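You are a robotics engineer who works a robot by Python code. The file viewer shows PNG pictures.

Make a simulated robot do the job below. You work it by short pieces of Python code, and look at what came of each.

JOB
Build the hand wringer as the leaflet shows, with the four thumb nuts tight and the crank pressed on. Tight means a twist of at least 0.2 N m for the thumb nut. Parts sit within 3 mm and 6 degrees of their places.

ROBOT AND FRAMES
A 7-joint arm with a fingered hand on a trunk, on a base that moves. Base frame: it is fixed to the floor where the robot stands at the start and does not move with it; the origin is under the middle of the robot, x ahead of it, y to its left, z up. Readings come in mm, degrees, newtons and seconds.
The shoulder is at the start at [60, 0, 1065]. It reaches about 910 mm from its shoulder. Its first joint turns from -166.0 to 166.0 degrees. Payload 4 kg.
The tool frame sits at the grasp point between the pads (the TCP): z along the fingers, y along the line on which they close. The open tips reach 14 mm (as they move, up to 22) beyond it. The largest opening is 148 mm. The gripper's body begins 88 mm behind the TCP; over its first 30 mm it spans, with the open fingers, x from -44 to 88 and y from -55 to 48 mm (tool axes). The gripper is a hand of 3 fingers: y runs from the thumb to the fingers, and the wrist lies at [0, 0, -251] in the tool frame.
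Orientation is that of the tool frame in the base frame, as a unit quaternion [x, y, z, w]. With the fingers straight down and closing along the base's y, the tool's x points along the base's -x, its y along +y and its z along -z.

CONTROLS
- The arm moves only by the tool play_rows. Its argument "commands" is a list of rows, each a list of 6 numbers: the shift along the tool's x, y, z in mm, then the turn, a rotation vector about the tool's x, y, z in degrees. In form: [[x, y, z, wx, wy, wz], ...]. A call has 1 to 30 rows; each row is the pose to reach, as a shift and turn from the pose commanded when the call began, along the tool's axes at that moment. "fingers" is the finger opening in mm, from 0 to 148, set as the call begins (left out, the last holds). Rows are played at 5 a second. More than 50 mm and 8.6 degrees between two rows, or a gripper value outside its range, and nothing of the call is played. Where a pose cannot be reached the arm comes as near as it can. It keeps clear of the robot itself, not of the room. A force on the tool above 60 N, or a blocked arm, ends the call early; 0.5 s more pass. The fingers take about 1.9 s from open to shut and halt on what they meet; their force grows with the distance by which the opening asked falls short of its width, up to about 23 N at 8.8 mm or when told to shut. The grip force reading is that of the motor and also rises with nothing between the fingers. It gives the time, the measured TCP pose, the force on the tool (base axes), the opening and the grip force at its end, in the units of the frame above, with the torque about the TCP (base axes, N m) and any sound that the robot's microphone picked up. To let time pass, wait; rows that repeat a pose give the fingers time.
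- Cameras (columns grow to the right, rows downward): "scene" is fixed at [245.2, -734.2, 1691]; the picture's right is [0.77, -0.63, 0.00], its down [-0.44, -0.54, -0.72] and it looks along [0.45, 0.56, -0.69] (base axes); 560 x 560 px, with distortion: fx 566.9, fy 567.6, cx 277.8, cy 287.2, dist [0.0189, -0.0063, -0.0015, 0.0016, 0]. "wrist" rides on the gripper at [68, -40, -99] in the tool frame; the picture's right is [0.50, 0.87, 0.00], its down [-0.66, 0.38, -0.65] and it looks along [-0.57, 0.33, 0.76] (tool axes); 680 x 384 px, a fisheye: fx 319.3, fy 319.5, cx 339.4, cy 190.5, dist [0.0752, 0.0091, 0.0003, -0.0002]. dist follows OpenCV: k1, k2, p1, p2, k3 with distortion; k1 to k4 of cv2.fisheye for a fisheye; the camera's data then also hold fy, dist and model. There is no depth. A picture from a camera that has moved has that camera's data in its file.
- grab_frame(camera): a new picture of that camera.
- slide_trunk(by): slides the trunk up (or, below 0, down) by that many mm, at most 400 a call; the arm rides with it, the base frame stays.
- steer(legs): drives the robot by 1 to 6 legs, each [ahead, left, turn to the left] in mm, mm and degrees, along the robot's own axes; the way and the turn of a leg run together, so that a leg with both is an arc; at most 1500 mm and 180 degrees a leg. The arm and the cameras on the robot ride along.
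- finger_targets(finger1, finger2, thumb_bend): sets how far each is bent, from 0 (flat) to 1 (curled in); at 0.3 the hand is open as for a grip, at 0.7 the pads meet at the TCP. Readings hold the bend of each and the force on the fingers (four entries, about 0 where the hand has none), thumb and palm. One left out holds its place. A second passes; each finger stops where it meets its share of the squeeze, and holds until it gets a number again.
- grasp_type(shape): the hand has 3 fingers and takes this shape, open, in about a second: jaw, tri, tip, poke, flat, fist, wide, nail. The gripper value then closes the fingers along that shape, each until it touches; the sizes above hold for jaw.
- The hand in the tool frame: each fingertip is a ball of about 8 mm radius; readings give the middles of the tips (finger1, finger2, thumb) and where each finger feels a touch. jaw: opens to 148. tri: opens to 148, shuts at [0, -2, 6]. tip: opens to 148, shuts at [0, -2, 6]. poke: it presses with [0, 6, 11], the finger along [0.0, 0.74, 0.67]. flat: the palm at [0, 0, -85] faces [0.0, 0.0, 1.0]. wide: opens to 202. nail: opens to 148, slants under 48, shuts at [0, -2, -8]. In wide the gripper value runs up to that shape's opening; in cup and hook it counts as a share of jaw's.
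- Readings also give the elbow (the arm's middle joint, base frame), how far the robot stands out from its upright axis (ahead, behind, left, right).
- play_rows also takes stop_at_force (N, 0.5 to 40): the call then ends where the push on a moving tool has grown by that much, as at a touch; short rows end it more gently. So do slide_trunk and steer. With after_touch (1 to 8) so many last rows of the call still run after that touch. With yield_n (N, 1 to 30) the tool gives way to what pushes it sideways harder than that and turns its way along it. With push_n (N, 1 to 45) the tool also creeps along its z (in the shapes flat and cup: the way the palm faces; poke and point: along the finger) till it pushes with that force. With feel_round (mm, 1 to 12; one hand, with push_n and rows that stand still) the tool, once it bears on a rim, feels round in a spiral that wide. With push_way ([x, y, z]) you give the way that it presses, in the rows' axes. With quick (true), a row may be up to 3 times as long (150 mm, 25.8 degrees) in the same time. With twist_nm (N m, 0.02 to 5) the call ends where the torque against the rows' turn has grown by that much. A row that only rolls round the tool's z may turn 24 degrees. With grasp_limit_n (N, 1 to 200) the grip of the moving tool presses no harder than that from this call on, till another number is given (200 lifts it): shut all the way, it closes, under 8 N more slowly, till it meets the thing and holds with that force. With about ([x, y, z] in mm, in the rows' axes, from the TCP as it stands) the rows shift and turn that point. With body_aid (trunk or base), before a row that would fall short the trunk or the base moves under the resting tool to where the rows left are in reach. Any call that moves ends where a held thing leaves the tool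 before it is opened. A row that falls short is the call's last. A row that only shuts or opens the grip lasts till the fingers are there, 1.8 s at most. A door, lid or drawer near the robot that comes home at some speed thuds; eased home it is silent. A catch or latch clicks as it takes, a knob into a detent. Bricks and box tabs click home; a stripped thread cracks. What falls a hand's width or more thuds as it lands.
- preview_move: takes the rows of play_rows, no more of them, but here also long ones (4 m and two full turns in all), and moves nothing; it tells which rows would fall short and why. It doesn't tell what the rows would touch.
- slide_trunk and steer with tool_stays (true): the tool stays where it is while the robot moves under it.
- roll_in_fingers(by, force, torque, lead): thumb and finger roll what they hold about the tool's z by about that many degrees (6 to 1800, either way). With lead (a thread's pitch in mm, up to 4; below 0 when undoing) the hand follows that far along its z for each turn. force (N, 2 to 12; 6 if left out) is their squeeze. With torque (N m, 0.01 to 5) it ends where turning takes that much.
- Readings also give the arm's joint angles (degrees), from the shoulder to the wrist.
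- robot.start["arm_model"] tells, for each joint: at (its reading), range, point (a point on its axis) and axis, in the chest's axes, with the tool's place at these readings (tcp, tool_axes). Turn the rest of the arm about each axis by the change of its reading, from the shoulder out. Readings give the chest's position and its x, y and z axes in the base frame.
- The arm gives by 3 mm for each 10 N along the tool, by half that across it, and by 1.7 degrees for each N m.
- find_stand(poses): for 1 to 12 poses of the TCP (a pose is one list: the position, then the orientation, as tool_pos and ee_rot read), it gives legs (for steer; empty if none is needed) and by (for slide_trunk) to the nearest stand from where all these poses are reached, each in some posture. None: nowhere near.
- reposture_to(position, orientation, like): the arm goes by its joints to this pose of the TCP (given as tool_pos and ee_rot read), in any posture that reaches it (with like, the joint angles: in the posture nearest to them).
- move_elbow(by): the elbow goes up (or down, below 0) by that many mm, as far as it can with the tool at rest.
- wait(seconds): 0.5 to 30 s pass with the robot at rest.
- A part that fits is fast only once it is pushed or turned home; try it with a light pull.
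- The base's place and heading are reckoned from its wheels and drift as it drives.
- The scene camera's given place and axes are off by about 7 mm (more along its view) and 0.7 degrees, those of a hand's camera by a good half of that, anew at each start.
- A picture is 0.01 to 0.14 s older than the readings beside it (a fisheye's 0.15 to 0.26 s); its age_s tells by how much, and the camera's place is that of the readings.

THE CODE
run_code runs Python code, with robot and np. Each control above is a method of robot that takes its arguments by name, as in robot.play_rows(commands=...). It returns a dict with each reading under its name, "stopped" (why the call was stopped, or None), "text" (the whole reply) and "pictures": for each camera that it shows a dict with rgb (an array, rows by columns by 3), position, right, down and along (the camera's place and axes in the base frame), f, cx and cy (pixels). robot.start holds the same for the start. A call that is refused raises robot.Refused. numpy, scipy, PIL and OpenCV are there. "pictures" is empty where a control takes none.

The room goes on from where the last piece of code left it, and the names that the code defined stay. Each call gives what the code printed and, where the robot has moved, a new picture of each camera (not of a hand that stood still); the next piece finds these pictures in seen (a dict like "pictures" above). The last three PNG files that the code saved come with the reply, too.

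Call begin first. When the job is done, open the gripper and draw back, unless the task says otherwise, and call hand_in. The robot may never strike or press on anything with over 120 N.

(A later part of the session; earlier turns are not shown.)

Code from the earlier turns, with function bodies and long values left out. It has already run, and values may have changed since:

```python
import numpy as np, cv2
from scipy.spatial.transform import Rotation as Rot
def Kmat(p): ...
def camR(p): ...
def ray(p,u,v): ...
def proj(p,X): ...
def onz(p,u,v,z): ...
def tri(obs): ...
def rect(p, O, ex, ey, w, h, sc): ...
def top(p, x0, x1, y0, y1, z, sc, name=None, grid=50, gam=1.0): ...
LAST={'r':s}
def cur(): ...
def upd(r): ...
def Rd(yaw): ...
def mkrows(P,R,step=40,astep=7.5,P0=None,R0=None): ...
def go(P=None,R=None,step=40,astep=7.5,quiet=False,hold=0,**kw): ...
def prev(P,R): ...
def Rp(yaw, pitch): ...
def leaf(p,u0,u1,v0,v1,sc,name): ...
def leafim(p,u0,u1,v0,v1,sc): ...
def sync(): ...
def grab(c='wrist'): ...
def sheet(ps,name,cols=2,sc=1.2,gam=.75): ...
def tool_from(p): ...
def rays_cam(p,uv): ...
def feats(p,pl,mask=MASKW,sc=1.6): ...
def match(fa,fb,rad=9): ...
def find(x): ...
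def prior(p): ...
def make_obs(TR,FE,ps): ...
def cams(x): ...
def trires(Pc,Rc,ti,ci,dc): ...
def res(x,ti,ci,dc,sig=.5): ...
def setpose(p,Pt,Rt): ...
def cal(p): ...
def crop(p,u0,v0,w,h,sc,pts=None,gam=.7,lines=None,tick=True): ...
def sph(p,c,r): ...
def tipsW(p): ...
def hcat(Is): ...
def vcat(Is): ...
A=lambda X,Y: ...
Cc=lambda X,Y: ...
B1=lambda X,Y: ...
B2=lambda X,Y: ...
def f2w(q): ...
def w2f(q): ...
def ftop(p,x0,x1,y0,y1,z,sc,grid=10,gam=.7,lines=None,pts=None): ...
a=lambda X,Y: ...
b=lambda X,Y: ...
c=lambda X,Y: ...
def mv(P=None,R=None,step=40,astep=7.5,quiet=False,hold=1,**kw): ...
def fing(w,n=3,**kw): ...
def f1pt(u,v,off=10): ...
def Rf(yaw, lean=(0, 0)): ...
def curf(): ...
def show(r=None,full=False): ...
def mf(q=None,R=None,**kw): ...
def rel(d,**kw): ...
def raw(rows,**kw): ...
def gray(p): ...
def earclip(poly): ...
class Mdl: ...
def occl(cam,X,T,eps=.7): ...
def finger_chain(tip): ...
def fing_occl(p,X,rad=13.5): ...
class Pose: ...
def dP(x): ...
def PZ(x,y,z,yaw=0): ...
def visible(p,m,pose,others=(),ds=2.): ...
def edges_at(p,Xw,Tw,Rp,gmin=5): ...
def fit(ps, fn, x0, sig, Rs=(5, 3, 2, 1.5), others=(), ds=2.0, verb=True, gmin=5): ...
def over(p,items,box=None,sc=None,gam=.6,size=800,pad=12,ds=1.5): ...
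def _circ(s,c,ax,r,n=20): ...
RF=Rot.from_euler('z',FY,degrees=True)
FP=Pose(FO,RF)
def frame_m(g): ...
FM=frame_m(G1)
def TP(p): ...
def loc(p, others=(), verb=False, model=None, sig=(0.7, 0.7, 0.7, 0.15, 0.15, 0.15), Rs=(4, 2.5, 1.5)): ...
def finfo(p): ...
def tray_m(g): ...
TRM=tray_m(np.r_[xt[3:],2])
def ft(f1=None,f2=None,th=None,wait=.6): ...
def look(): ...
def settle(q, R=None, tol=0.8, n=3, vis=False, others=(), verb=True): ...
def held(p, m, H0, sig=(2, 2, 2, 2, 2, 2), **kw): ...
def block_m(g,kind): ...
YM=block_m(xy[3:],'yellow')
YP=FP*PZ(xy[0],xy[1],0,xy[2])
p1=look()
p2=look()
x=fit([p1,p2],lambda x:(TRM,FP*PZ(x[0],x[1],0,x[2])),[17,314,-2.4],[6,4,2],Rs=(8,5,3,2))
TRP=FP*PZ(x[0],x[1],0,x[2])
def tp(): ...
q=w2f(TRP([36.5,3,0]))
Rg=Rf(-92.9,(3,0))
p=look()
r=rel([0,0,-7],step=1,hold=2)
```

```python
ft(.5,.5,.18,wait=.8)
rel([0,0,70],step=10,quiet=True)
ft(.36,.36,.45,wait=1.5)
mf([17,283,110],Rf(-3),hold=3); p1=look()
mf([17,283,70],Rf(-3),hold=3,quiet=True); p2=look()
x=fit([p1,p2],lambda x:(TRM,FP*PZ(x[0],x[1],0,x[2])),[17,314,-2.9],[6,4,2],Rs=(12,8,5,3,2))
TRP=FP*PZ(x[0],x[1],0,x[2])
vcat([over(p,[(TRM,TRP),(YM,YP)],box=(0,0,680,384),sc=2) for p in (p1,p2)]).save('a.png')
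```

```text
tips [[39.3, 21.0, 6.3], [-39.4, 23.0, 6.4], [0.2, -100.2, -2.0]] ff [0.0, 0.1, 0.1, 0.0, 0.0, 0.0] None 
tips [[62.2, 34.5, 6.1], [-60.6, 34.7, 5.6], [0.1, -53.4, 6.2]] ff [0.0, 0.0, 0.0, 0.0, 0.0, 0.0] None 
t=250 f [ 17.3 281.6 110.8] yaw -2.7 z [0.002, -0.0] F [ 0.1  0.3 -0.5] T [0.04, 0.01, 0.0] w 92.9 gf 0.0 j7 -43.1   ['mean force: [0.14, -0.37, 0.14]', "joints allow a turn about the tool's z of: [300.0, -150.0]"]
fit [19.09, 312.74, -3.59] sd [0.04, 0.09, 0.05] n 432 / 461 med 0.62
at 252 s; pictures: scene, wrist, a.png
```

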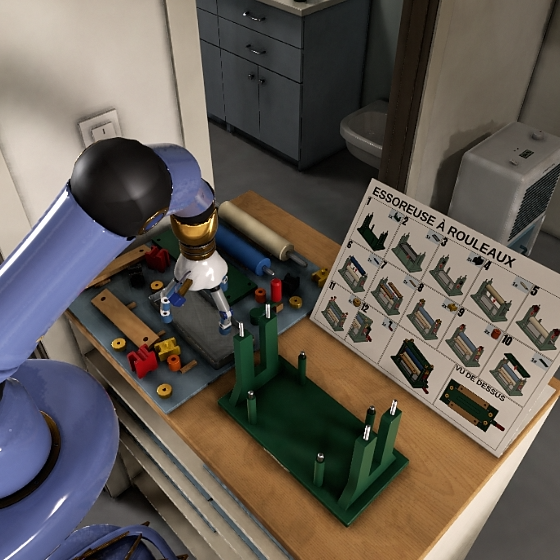

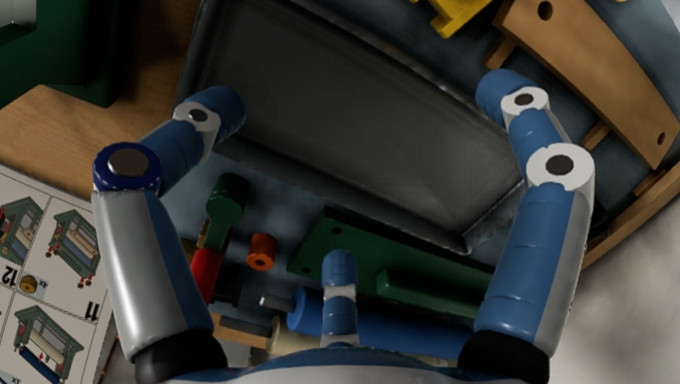

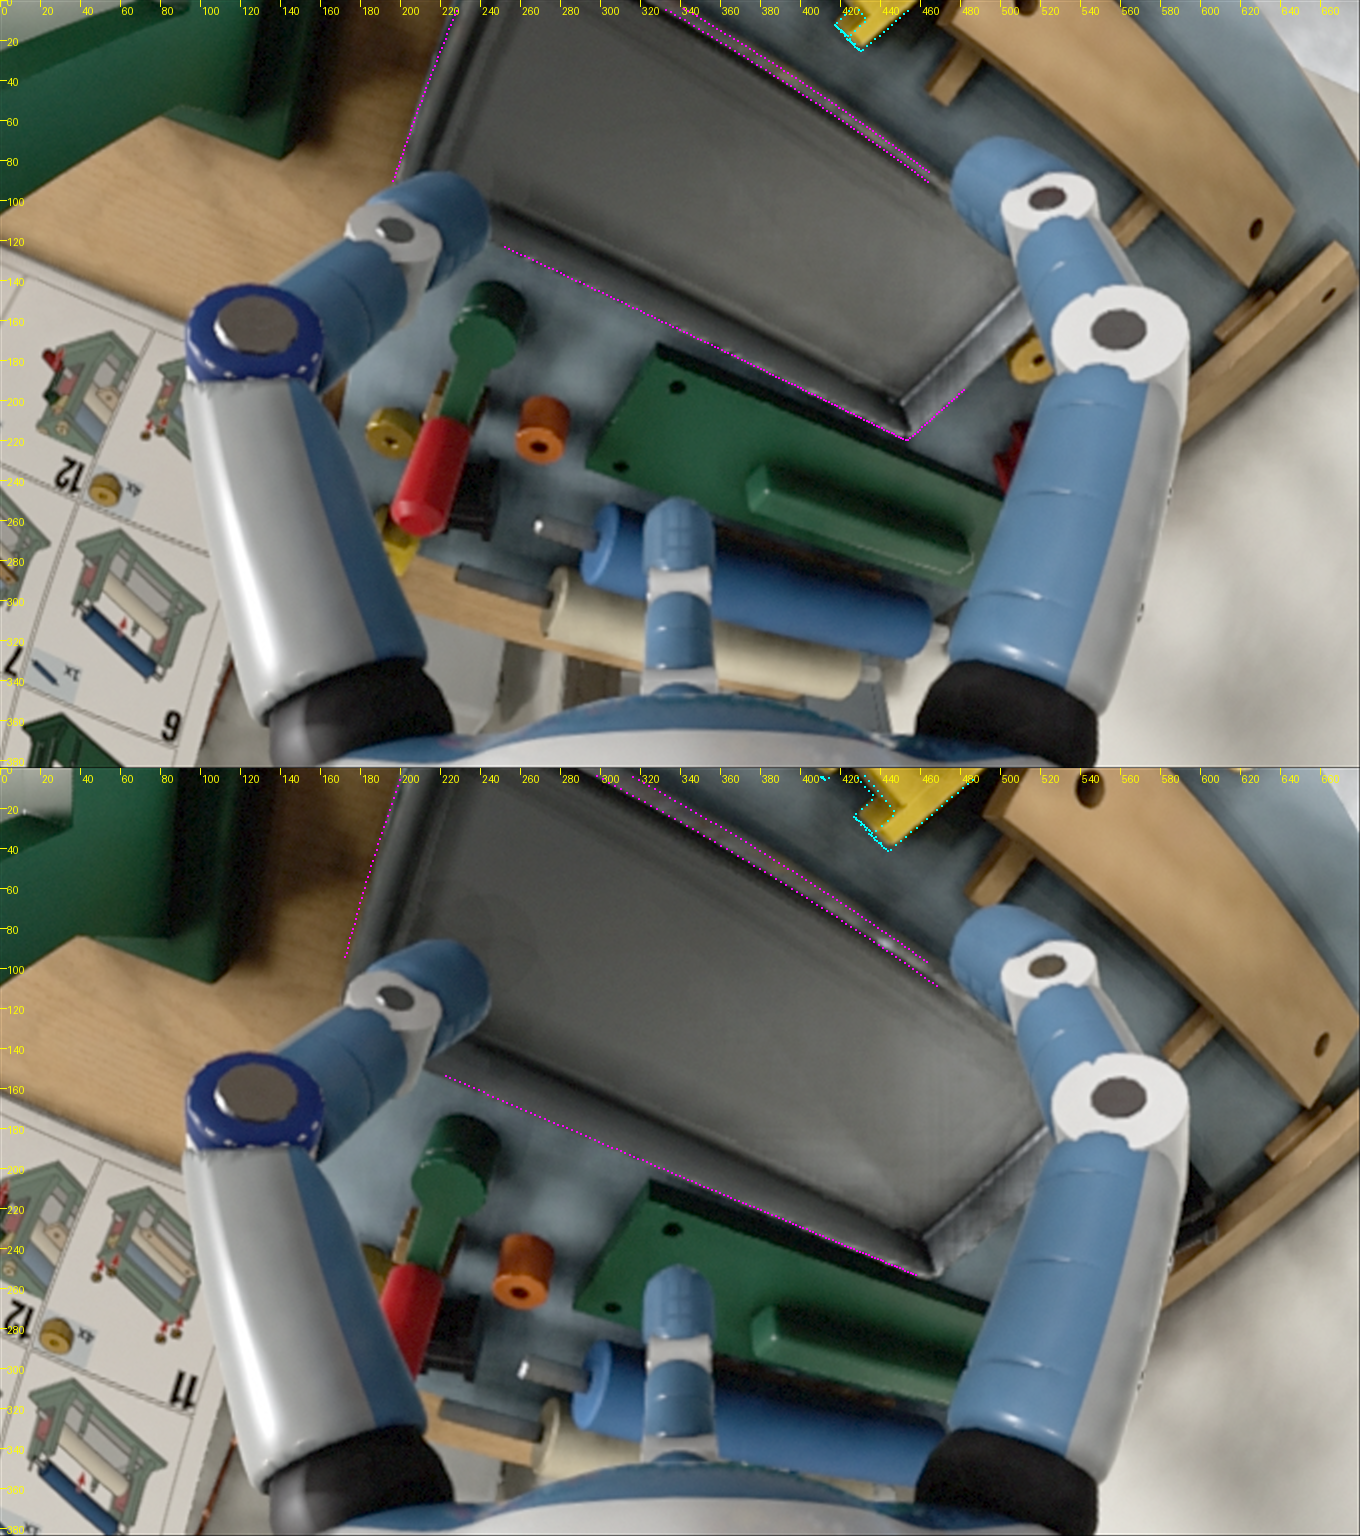

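```python
ft(.372,.372,.45)
q=w2f(TRP([0,-34.5,0])); Rg=Rf(-3.5)
p=settle([q[0],q[1],48],Rg)
r=mf([q[0],q[1],27],step=1.5,stop_at_force=2,hold=1); print(r['finger forces'],r.get('touch'))
if curf()[2]<29.5:
    ft(.47,.47,None,wait=1); show()
    pg=look(); print([w2f(t) for t in tipsW(pg)])
    r=rel([0,0,8],step=1.5,hold=4); print(r['finger forces'],r['fingertips'],r.get('touch'))
```

```text
tips [[60.2, 34.3, 5.9], [-60.1, 35.1, 5.6], [0.1, -53.4, 6.2]] ff [0.0, 0.0, 0.0, 0.1, 0.0, 0.0] None 
settle 3 err [ 1.4 -0.8  0.8] [-0.01, -0.05, -0.29]
t=263 f [ 18.2 279.   26.1] yaw -3.8 z [-0.002, 0.0] F [-0.8  1.   1.1] T [0.0, 0.0, -0.02] w 91.5 gf 0.2 j7 -35.2   ['touch: [-, [-68.1, 34.3, 6.6], -]', "joints allow a turn about the tool's z of: [300.0, -150.0]"]
[0.0, 0.5, 0.0, 0.0, 0.1, 0.1] [None, [-68.1, 34.3, 6.6], None]
tips [[52.6, 26.7, 6.5], [-53.8, 28.0, 6.1], [0.1, -54.0, 6.1]] ff [8.2, 8.2, 0.0, 0.0, 0.0, 0.0] [[46.9, 27.4, 6.9], [-49.2, 27.2, 5.8], None] 
t=265 f [ 18.4 279.1  26.2] yaw -3.8 z [0.0, 0.0] F [ 0.3  1.3 -1. ] T [0.02, 0.0, 0.01] w 81.3 gf 8.2 j7 -35.2   ['mean force: [-0.05, 0.39, -0.14]', 'touch: [[46.9, 27.4, 6.9], [-49.2, 27.2, 5.8], -]']
[array([-32.1, 308.8,  19.9]), array([ 74.2, 303. ,  20.2]), array([ 14.9, 224.8,  20.3])]
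t=267 f [ 18.3 276.5  34.5] yaw -3.8 z [-0.002, -0.004] F [ 0.1 -0.1 -1.6] T [-0.09, 0.0, -0.02] w 81.2 gf 8.4 j7 -36.0   ['mean force: [-0.07, -0.09, -2.23]', 'touch: [[46.9, 26.6, 7.4], [-48.7, 26.6, 7.5], -]', "joints allow a turn about the tool's z of: [300.0, -150.0]"]
[8.2, 8.4, 0.0, 0.0, 0.1, 0.1] [[52.4, 25.8, 6.8], [-53.4, 26.9, 6.9], [0.1, -54.0, 6.1]] [[46.9, 26.6, 7.4], [-48.7, 26.6, 7.5], None]
at 267 s; pictures: scene, wrist
```

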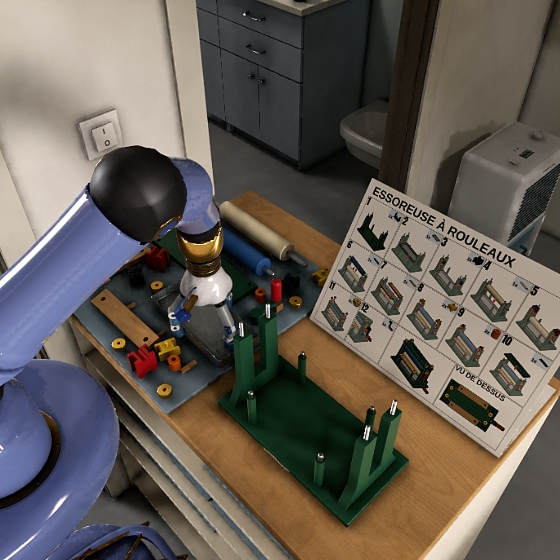

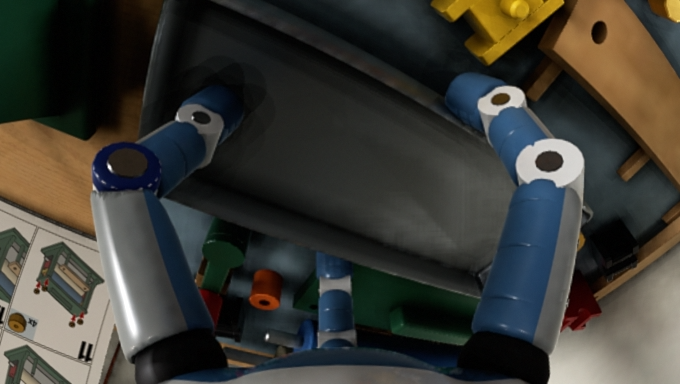

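```python
ft(.49,.49,None,wait=.5)
r=rel([0,0,30],step=4,hold=3); print(r['finger forces'],r['fingertips'],r.get('touch'))
p=look()
H0=TP(pg).inv()*PZ(*RF.apply([1.5,-.5,0]))*TRP
H=held(p,TRM,H0,sig=(2,4,2,4,1,2),Rs=(10,6,4,2)); print(FP.inv()*TP(p)*H)
over(p,[(TRM,TP(p)*H)],box=(0,0,680,384),sc=2.2).save('a.png')
```

```text
tips [[52.4, 25.8, 6.8], [-53.4, 26.9, 6.9], [0.1, -54.0, 6.1]] ff [8.3, 8.2, 0.1, 0.0, 0.1, 0.1] [[47.2, 26.5, 6.5], [-49.4, 27.1, 6.4], None] 
t=271 f [ 19.3 278.   64.7] yaw -3.8 z [-0.002, -0.004] F [-0.  -0.3 -2. ] T [-0.08, 0.06, 0.01] w 81.2 gf 8.1 j7 -39.1   ['mean force: [-0.3, 0.18, -2.31]', 'touch: [[47.2, 27.8, 7.5], [-48.8, 26.4, 6.2], -]', "joints allow a turn about the tool's z of: [300.0, -150.0]"]
[8.4, 8.3, 0.0, 0.1, 0.1, 0.0] [[52.4, 25.8, 6.8], [-53.4, 26.9, 6.9], [0.1, -54.0, 6.1]] [[47.2, 27.8, 7.5], [-48.8, 26.4, 6.2], None]
fit [-2.77, 1.96, 4.59, -0.76, 3.16, 1.03] sd [0.12, 0.14, 0.15, 0.13, 0.13, 0.09] n 170 / 193 med 0.17
([19.0, 313.6, 43.1] | [-0.89, 3.18, -2.6])
at 271 s; pictures: scene, wrist, a.png
```

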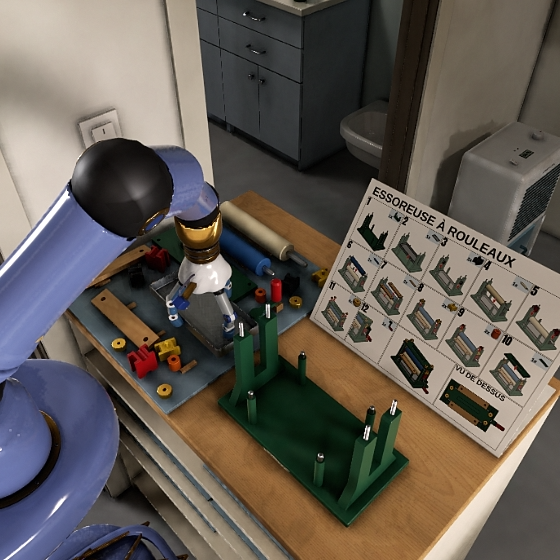

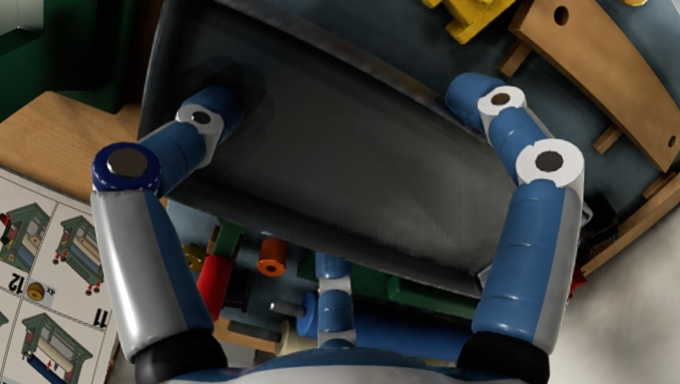

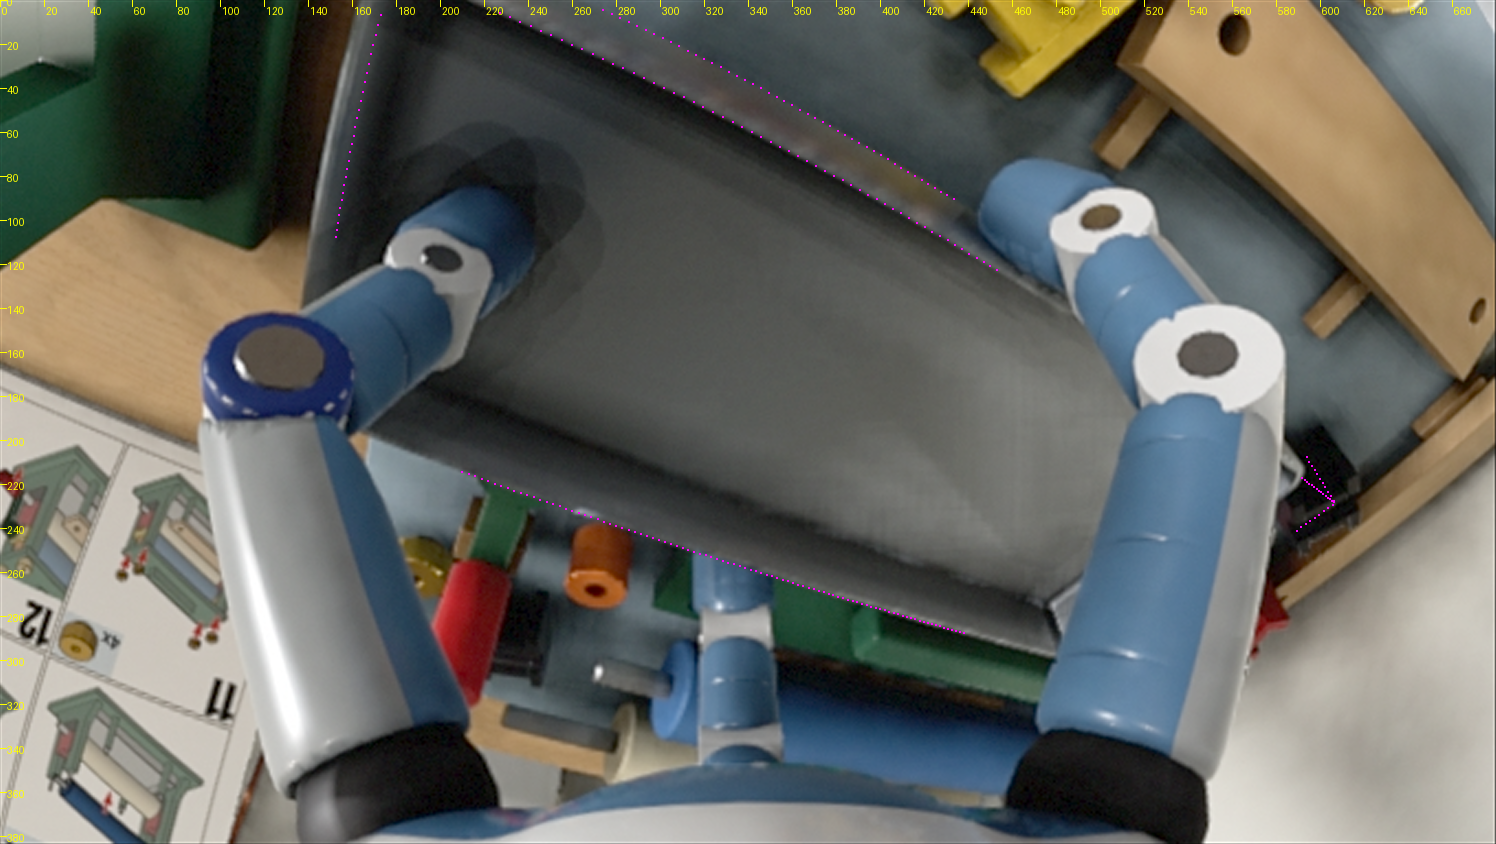

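```python
H0=TP(pg).inv()*PZ(*RF.apply([1.5,-4.5,-1]))*TRP
H=held(p,TRM,H0,sig=(2,2,1,1,.5,1),Rs=(6,4,2)); print(FP.inv()*TP(p)*H, H)
I1=over(p,[(TRM,TP(p)*H)],box=(0,0,680,384),sc=2)
mf([19,278,255],step=12,quiet=True)
def tool_for(H,target):  # target: Pose in frame axes of the held thing
    T=FP*target*H.inv(); return w2f(T.P),T.R
q,Rq=tool_for(H,PZ(0,0,235)); print(q)
mf(q,Rq,step=15,hold=3); print(LAST['r']['finger forces'])
p=look(); H=held(p,TRM,H,sig=(1,1,1,1,.5,1),Rs=(4,3,2)); p=loc(p,[(TRM,TP(p)*H)],verb=True); print(FP.inv()*TP(p)*H)
vcat([I1,over(p,[(TRM,TP(p)*H),(FM,FP)],box=(0,0,680,384),sc=2)]).save('a.png')
```

```text
fit [0.63, -0.55, 1.4, -0.69, 0.2, 1.03] sd [0.39, 0.25, 0.47, 0.15, 0.34, 0.11] n 171 / 189 med 0.21
([22.2, 306.9, 38.9] | [-0.84, 0.21, -2.57]) ([-0.6, 29.1, 26.0] | [179.32, -0.18, 178.74])
[ -1.4 -29.4 260.6]
t=280 f [ -1.  -30.9 260.8] yaw -1.2 z [0.004, 0.006] F [-0.8 -0.  -2.6] T [-0.01, -0.02, -0.01] w 81.2 gf 8.5 j7 -94.0   ['mean force: [-0.02, -0.25, -2.07]', 'touch: [[47.4, 26.2, 7.4], [-48.9, 26.5, 6.1], -]', "joints allow a turn about the tool's z of: [290.0, -100.0]"]
[8.3, 8.3, 0.0, 0.0, 0.1, 0.0]
fit [-2.86, 2.37, 2.57, -1.07, 2.54, -0.5] sd [0.14, 0.11, 0.18, 0.14, 0.13, 0.08] n 177 / 185 med 0.36
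fit [0.42, -0.39, 0.02, -0.06, 0.03, 0.06] sd [0.42, 0.51, 0.65, 0.1, 0.1, 0.1] n 167 / 185 med 0.18
([-2.4, 0.5, 237.9] | [-1.5, 2.51, -0.43])
at 280 s; pictures: scene, wrist, a.png
```

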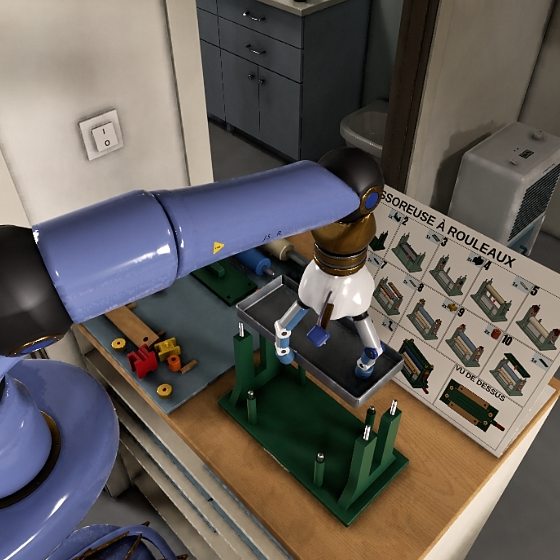

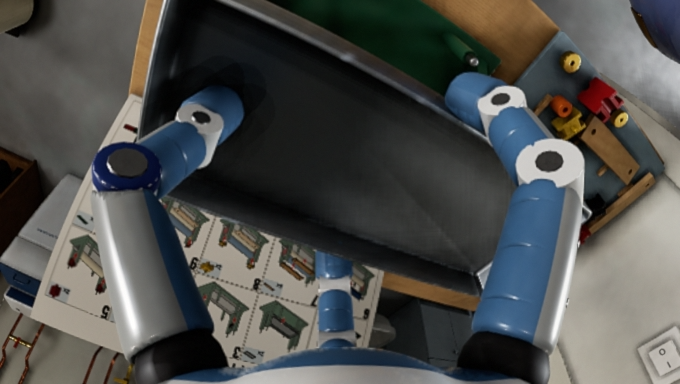

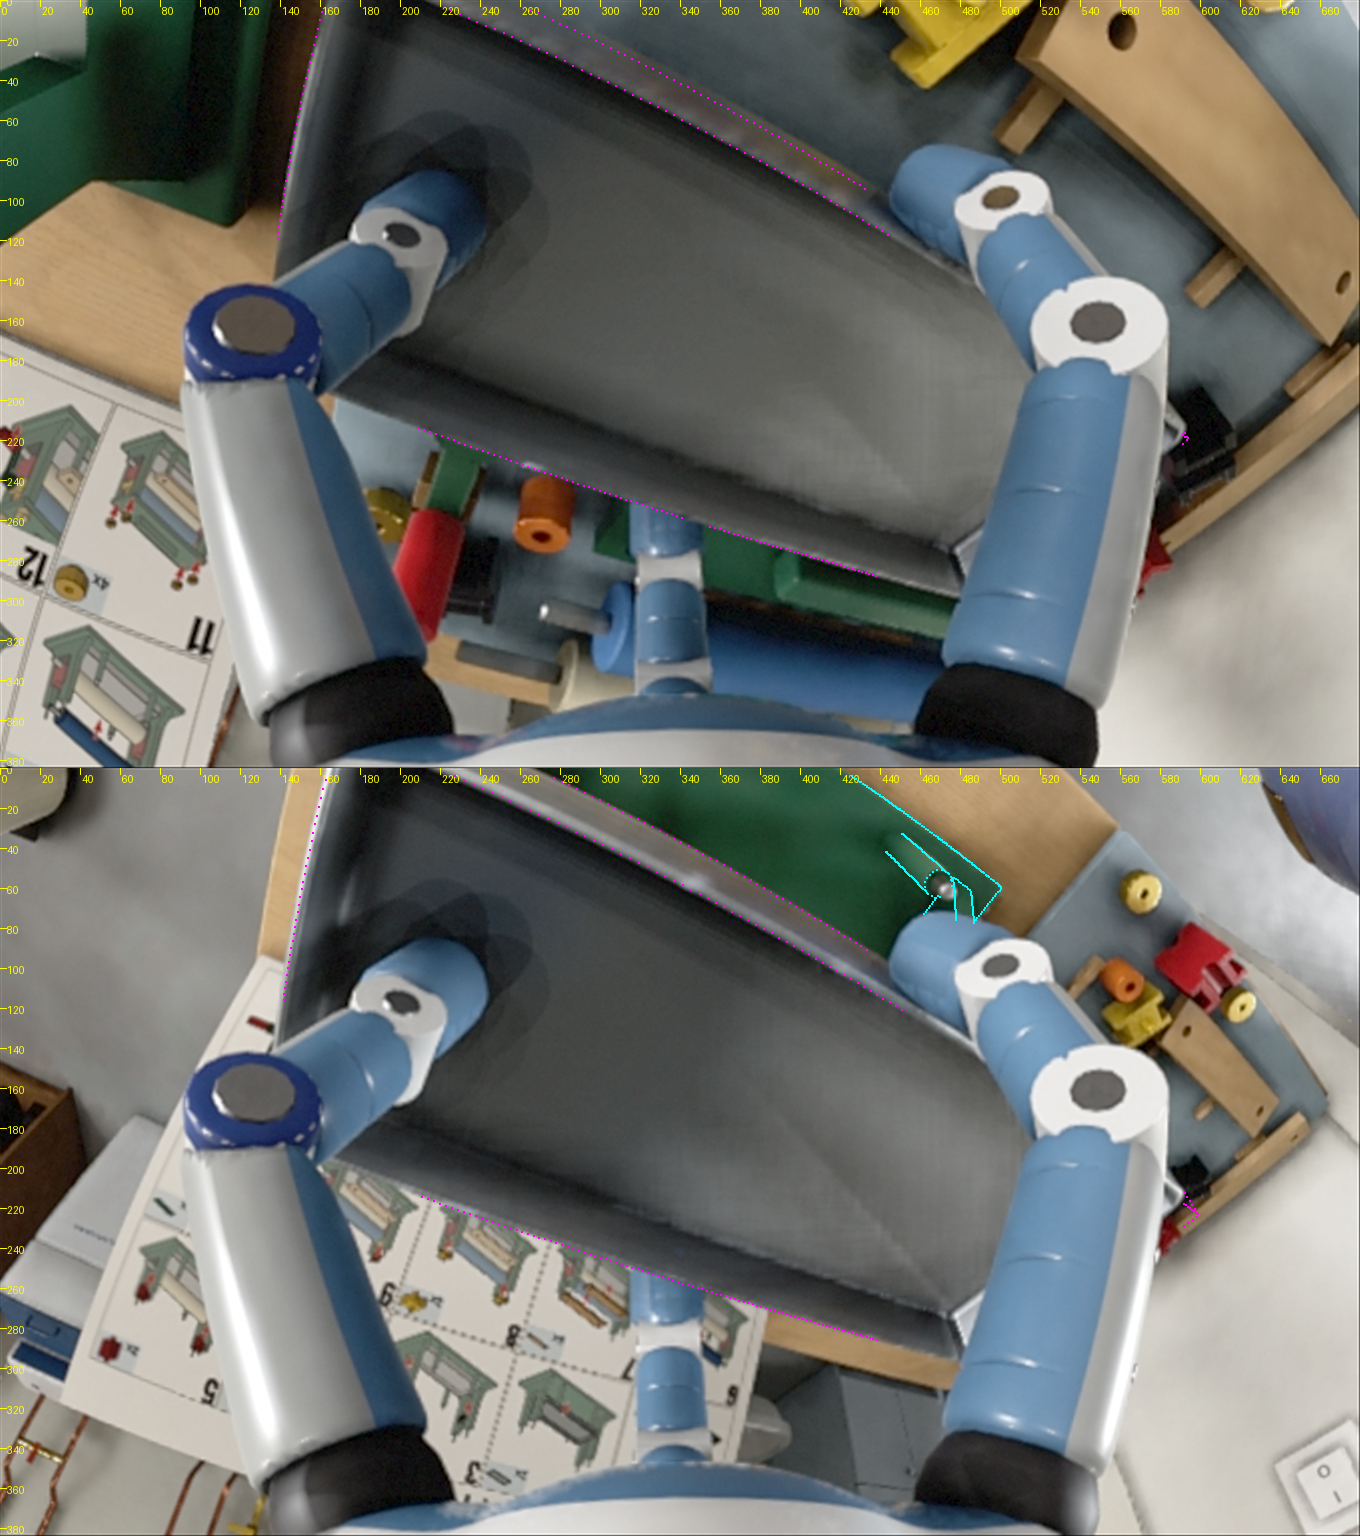

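```python
H=Pose([-0.5,29.1,26.0],Rot.from_euler('xyz',[179.32,0,178.74],degrees=True))
def sett(H,m,target,tol=.6,n=3,vis=True,others=()):
    q,Rq=tool_for(H,target)
    for i in range(n+1):
        p=look()
        if vis: p=loc(p,[(m,TP(p)*H)]+list(others))
        e=q-w2f(p['P']); er=(p['Rt'].inv()*Rq).as_rotvec(degrees=True)
        if (np.abs(e[:2]).max()<tol and abs(e[2])<2 and np.abs(er).max()<.4) or i==n: break
        d=np.r_[p['Rt'].inv().apply(RF.apply(e)),er]*(.8 if i==0 else .7); k=min(25,max(2,int(np.linalg.norm(e)/1.)))
        raw([d*(j+1)/k for j in range(k)]+[d]*2)
    print('sett',i,FP.inv()*TP(p)*H,np.round(p.get('corr',[0]),1).tolist()); return p
q,Rq=tool_for(H,PZ(0,0,195)); mf(q,Rq,step=5,hold=2,quiet=True)
p=sett(H,TRM,PZ(0,0,195))
q,Rq=tool_for(H,PZ(0,0,167)); r=mf(q,Rq,step=3,hold=2,stop_at_force=2)
p=sett(H,TRM,PZ(0,0,167))
over(p,[(TRM,TP(p)*H),(FM,FP)],box=(0,0,680,384),sc=2.2).save('a.png')
sp=grab('scene'); crop(sp,210,260,220,220,5,tick=False).save('b.png')
```

```text
sett 1 ([-0.3, -0.2, 195.7] | [0.22, -0.09, 0.07]) [0.5, -0.2, 0.0, -0.0, -0.0, 0.0]
t=285 f [ -1.2 -29.8 192.4] yaw -1.2 z [0.001, 0.016] F [-0.6 -0.7 -1.6] T [-0.04, 0.03, 0.01] w 81.2 gf 8.0 j7 -90.7   ['mean force: [0.44, 0.01, -2.36]', 'touch: [[46.6, 26.1, 6.8], [-49.7, 26.9, 5.2], -]', "joints allow a turn about the tool's z of: [300.0, -100.0]"]
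sett 1 ([0.3, -0.2, 166.7] | [-0.22, 0.31, 0.06]) [-0.2, 0.2, -0.6, -0.0, 0.1, -0.0]
at 286 s; pictures: scene, wrist, a.png, b.png
```

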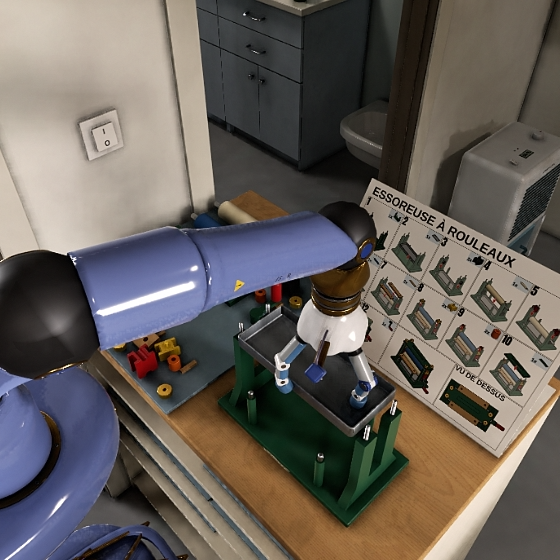

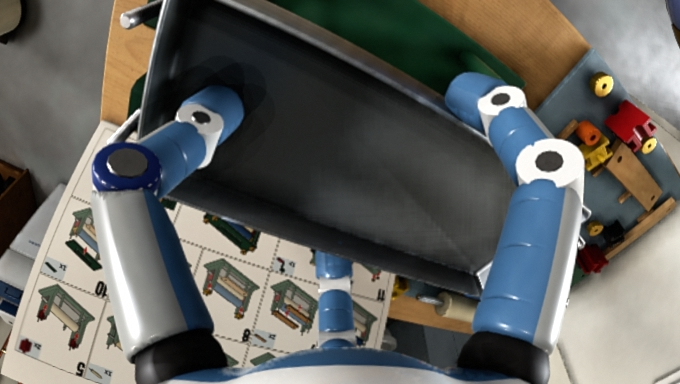

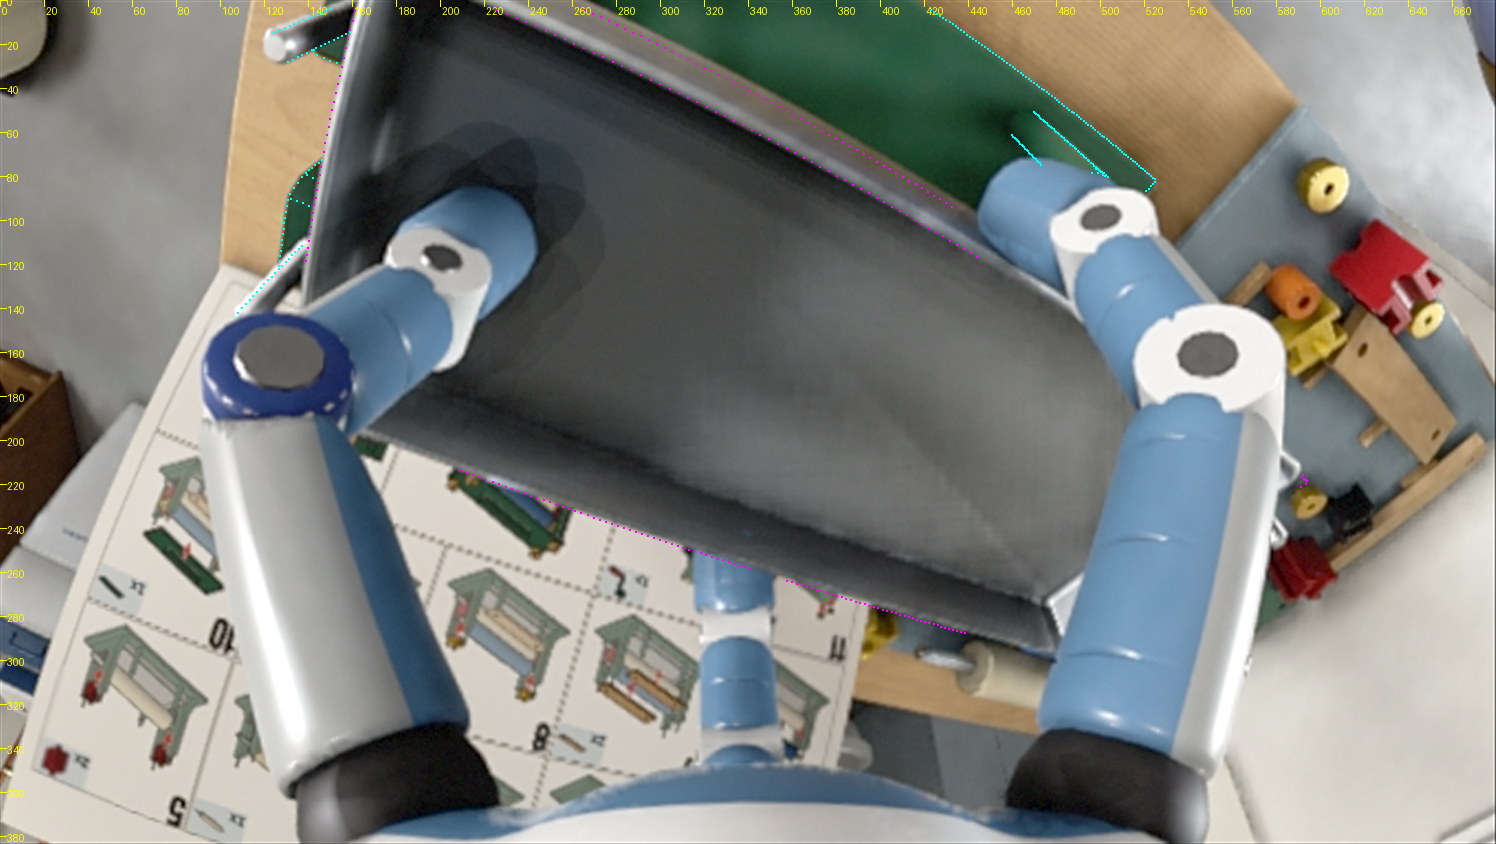

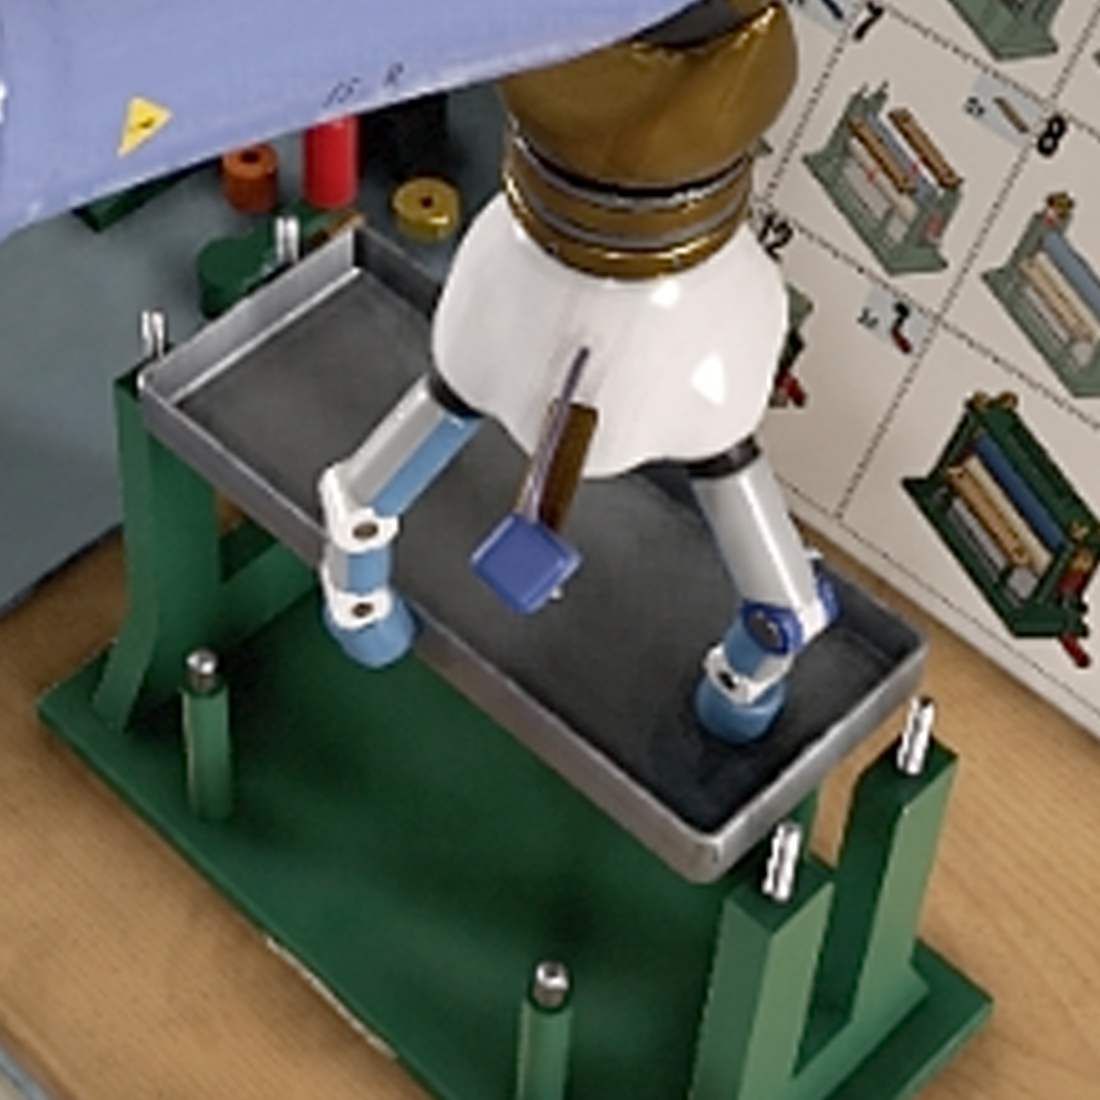

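```python
for z in (140,95,60,18):
    q,Rq=tool_for(H,PZ(0,0,z)); r=mf(q,Rq,step=3,hold=2,stop_at_force=2)
    if r['stopped']: break
    p=sett(H,TRM,PZ(0,0,z),tol=.9)
over(p,[(TRM,TP(p)*H),(FM,FP)],box=(0,0,680,384),sc=2.2).save('a.png')
```

```text
t=289 f [ -1.7 -28.9 165.6] yaw -1.2 z [0.003, 0.012] F [ 0.3 -0.5 -1.9] T [-0.03, -0.03, 0.01] w 81.2 gf 7.8 j7 -89.3   ['mean force: [-0.1, 0.13, -2.09]', 'touch: [[46.7, 25.2, 7.4], [-48.7, 26.7, 5.5], -]', "joints allow a turn about the tool's z of: [340.0, -100.0]"]
sett 0 ([0.6, 0.4, 140.7] | [-0.05, -0.12, 0.1]) [0.8, 0.2, -0.2, -0.0, 0.0, 0.1]
t=292 f [ -0.5 -29.5 120.5] yaw -1.3 z [-0.003, 0.014] F [ 0.2  0.4 -1.8] T [-0.05, 0.03, 0.0] w 81.2 gf 8.8 j7 -86.7   ['mean force: [0.06, -0.25, -2.19]', 'touch: [[46.4, 26.1, 7.2], [-49.0, 27.2, 6.1], -]', "joints allow a turn about the tool's z of: [340.0, -100.0]"]
sett 1 ([-0.0, 0.7, 95.3] | [0.02, 0.25, 0.04]) [0.9, 0.9, -0.3, -0.2, 0.0, 0.0]
t=296 f [ -1.5 -29.4  84.5] yaw -1.2 z [0.004, 0.008] F [ 0.3  0.8 -2.7] T [-0.05, -0.02, 0.01] w 81.2 gf 8.0 j7 -84.5   ['mean force: [0.15, 0.23, -2.63]', 'touch: [[47.2, 25.8, 6.8], [-49.3, 27.0, 5.6], -]', "joints allow a turn about the tool's z of: [340.0, -100.0]"]
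sett 3 ([0.7, 0.7, 59.6] | [0.02, -0.27, 0.14]) [1.2, 0.4, -1.3, -0.1, -0.1, 0.4]
t=303 f [ -0.5 -30.4  42.7] yaw -1.0 z [-0.002, 0.006] F [-0.4 -0.7 -1.7] T [-0.07, 0.02, 0.05] w 81.2 gf 8.1 j7 -82.0   ['mean force: [-0.13, -0.18, -2.48]', 'touch: [[46.6, 26.3, 6.7], [-49.3, 26.7, 5.8], -]', "joints allow a turn about the tool's z of: [340.0, -100.0]"]
sett 3 ([0.1, 0.4, 18.3] | [0.27, 0.02, -0.21]) [1.3, -0.8, -1.0, -0.0, 0.0, 0.1]
at 306 s; pictures: scene, wrist, a.png
```

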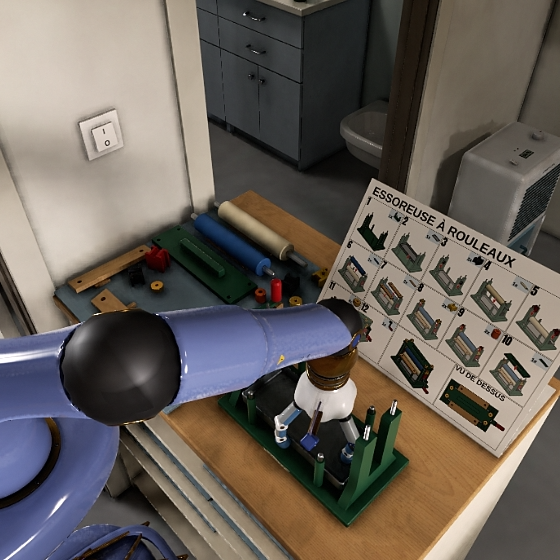

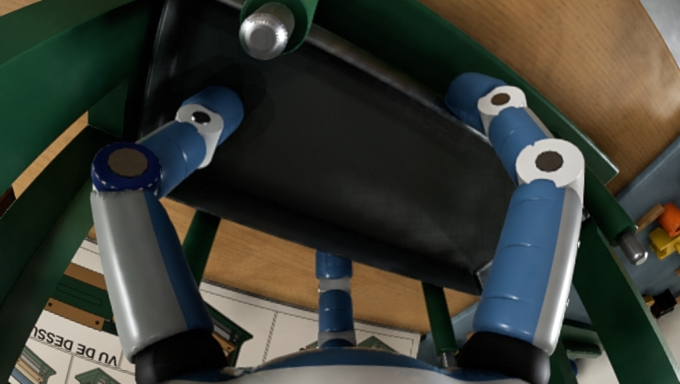

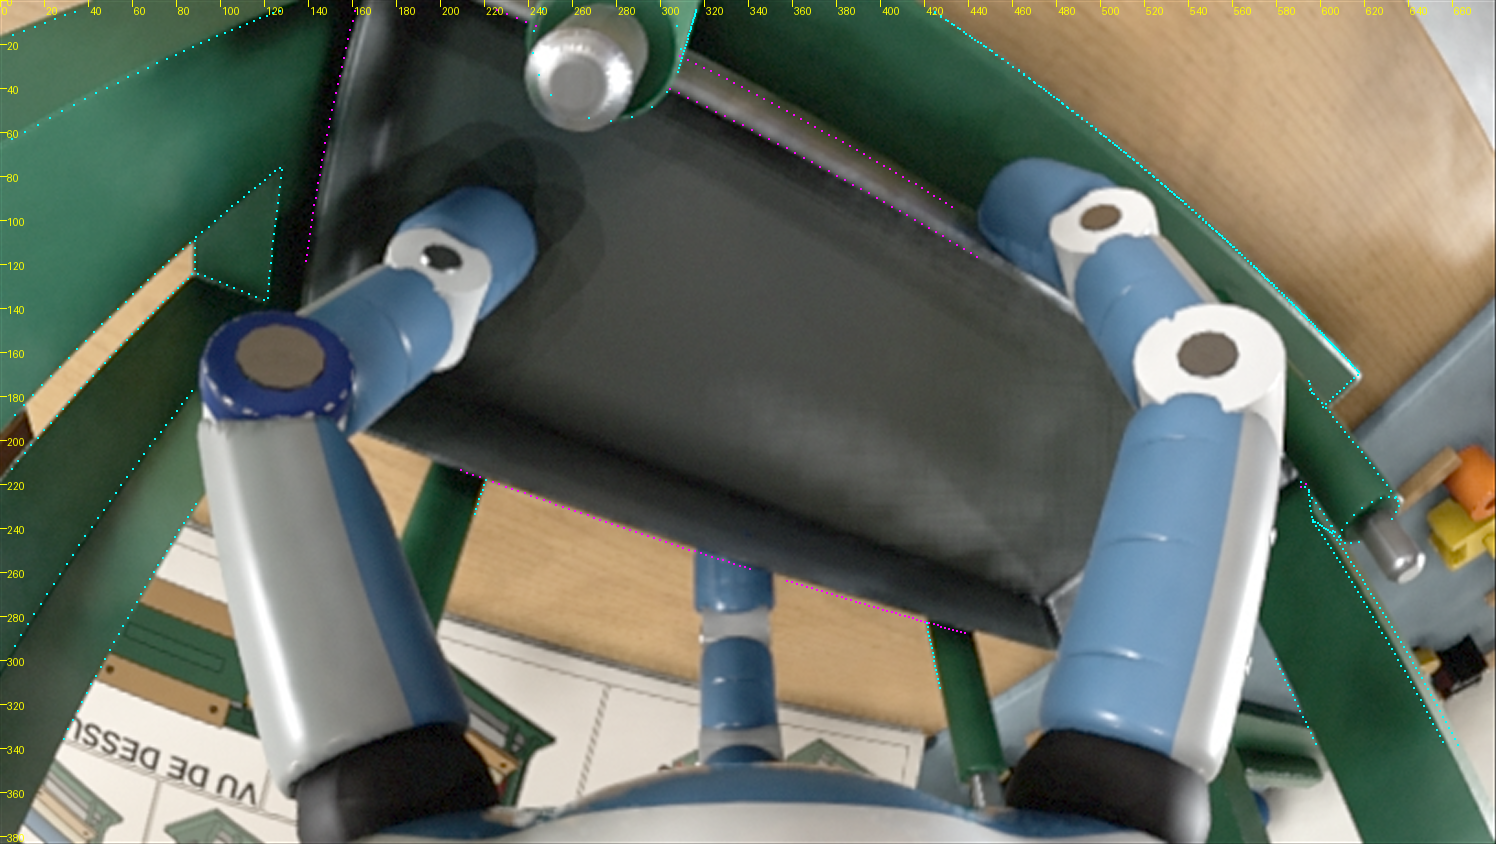

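```python
print(LAST['r']['elbow'],LAST['r']['joint angles'])
q,Rq=tool_for(H,PZ(0,0,2)); r=mf(q,Rq,step=.8,hold=0,stop_at_force=2.5)
r=upd(robot.wait(seconds=.6)); show()
ft(.43,.43,None); ft(.37,.37,None)
rel([0,0,40],step=4,quiet=True); rel([0,0,170],step=20,quiet=True)
upd(robot.grasp_type(shape='wide'))
ps=[]
for q,Rq in [([-50,0,265],Rf(-30)),([40,0,250],Rf(-210,(15,0)))]:
    mf(q,Rq,hold=3,quiet=True); ps.append(loc(look(),[(TRM,FP*PZ(0,0,7))]))
x=fit(ps,lambda x:(TRM,FP*PZ(*x)),[0,0,7,0],[3,3,2,2],Rs=(5,3,2),others=[(FM,FP)])
vcat([over(p,[(TRM,FP*PZ(*x)),(FM,FP)],box=(120,0,440,220),sc=3.4) for p in ps]).save('a.png')
print(LAST['r']['elbow'],LAST['r']['joint angles'])
```

```text
[335.8, -427.8, 1326.2] [69.5, 53.9, 55.7, 103.4, -53.8, 54.5, -81.9]
t=309 f [ -0.3 -29.2  34.7] yaw -1.4 z [0.003, 0.012] F [ 0.7 -0.8 -1.7] T [-0.02, -0.02, -0.02] w 81.6 gf 8.4 j7 -81.6 | stop: stopped in row 16: the force on the tool changed by as much as was asked; the commanded pose now lies on the row's line, as far along as the tool got ['touch: [[46.5, 26.7, 7.7], [-48.7, 27.3, 6.2], -]', "joints allow a turn about the tool's z of: [340.0, -100.0]", "stopped in row 16: the force on the tool changed by as much as was asked; the commanded pose now lies on the row's line, as far along as the tool got"]
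t=310 f [ -0.3 -29.2  34.8] yaw -1.4 z [0.003, 0.012] F [ 0.2  0.8 -1.9] T [-0.04, 0.0, -0.01] w 81.6 gf 8.9 j7 -81.5   ['mean force: [-0.08, -0.38, -2.01]', 'touch: [[47.2, 26.2, 6.6], [-48.9, 26.8, 5.4], -]']
tips [[53.9, 26.8, 5.6], [-54.5, 27.2, 6.2], [0.1, -54.0, 6.1]] ff [4.1, 4.0, 0.0, 0.0, 0.0, 0.1] [[48.6, 27.3, 6.1], [-48.5, 26.7, 5.5], None] 
tips [[60.1, 35.6, 6.2], [-60.3, 33.9, 6.1], [0.1, -54.0, 6.1]] ff [0.1, 0.1, 0.0, 0.0, 0.0, 0.0] None 
fit [1.41, -2.38, 6.8, 0.06] sd [0.04, 0.1, 0.15, 0.04] n 809 / 846 med 0.47
[318.9, -485.2, 1203.2] [76.0, 83.6, 120.3, 105.4, -85.9, 107.6, -172.3]
at 325 s; pictures: scene, wrist, a.png
```

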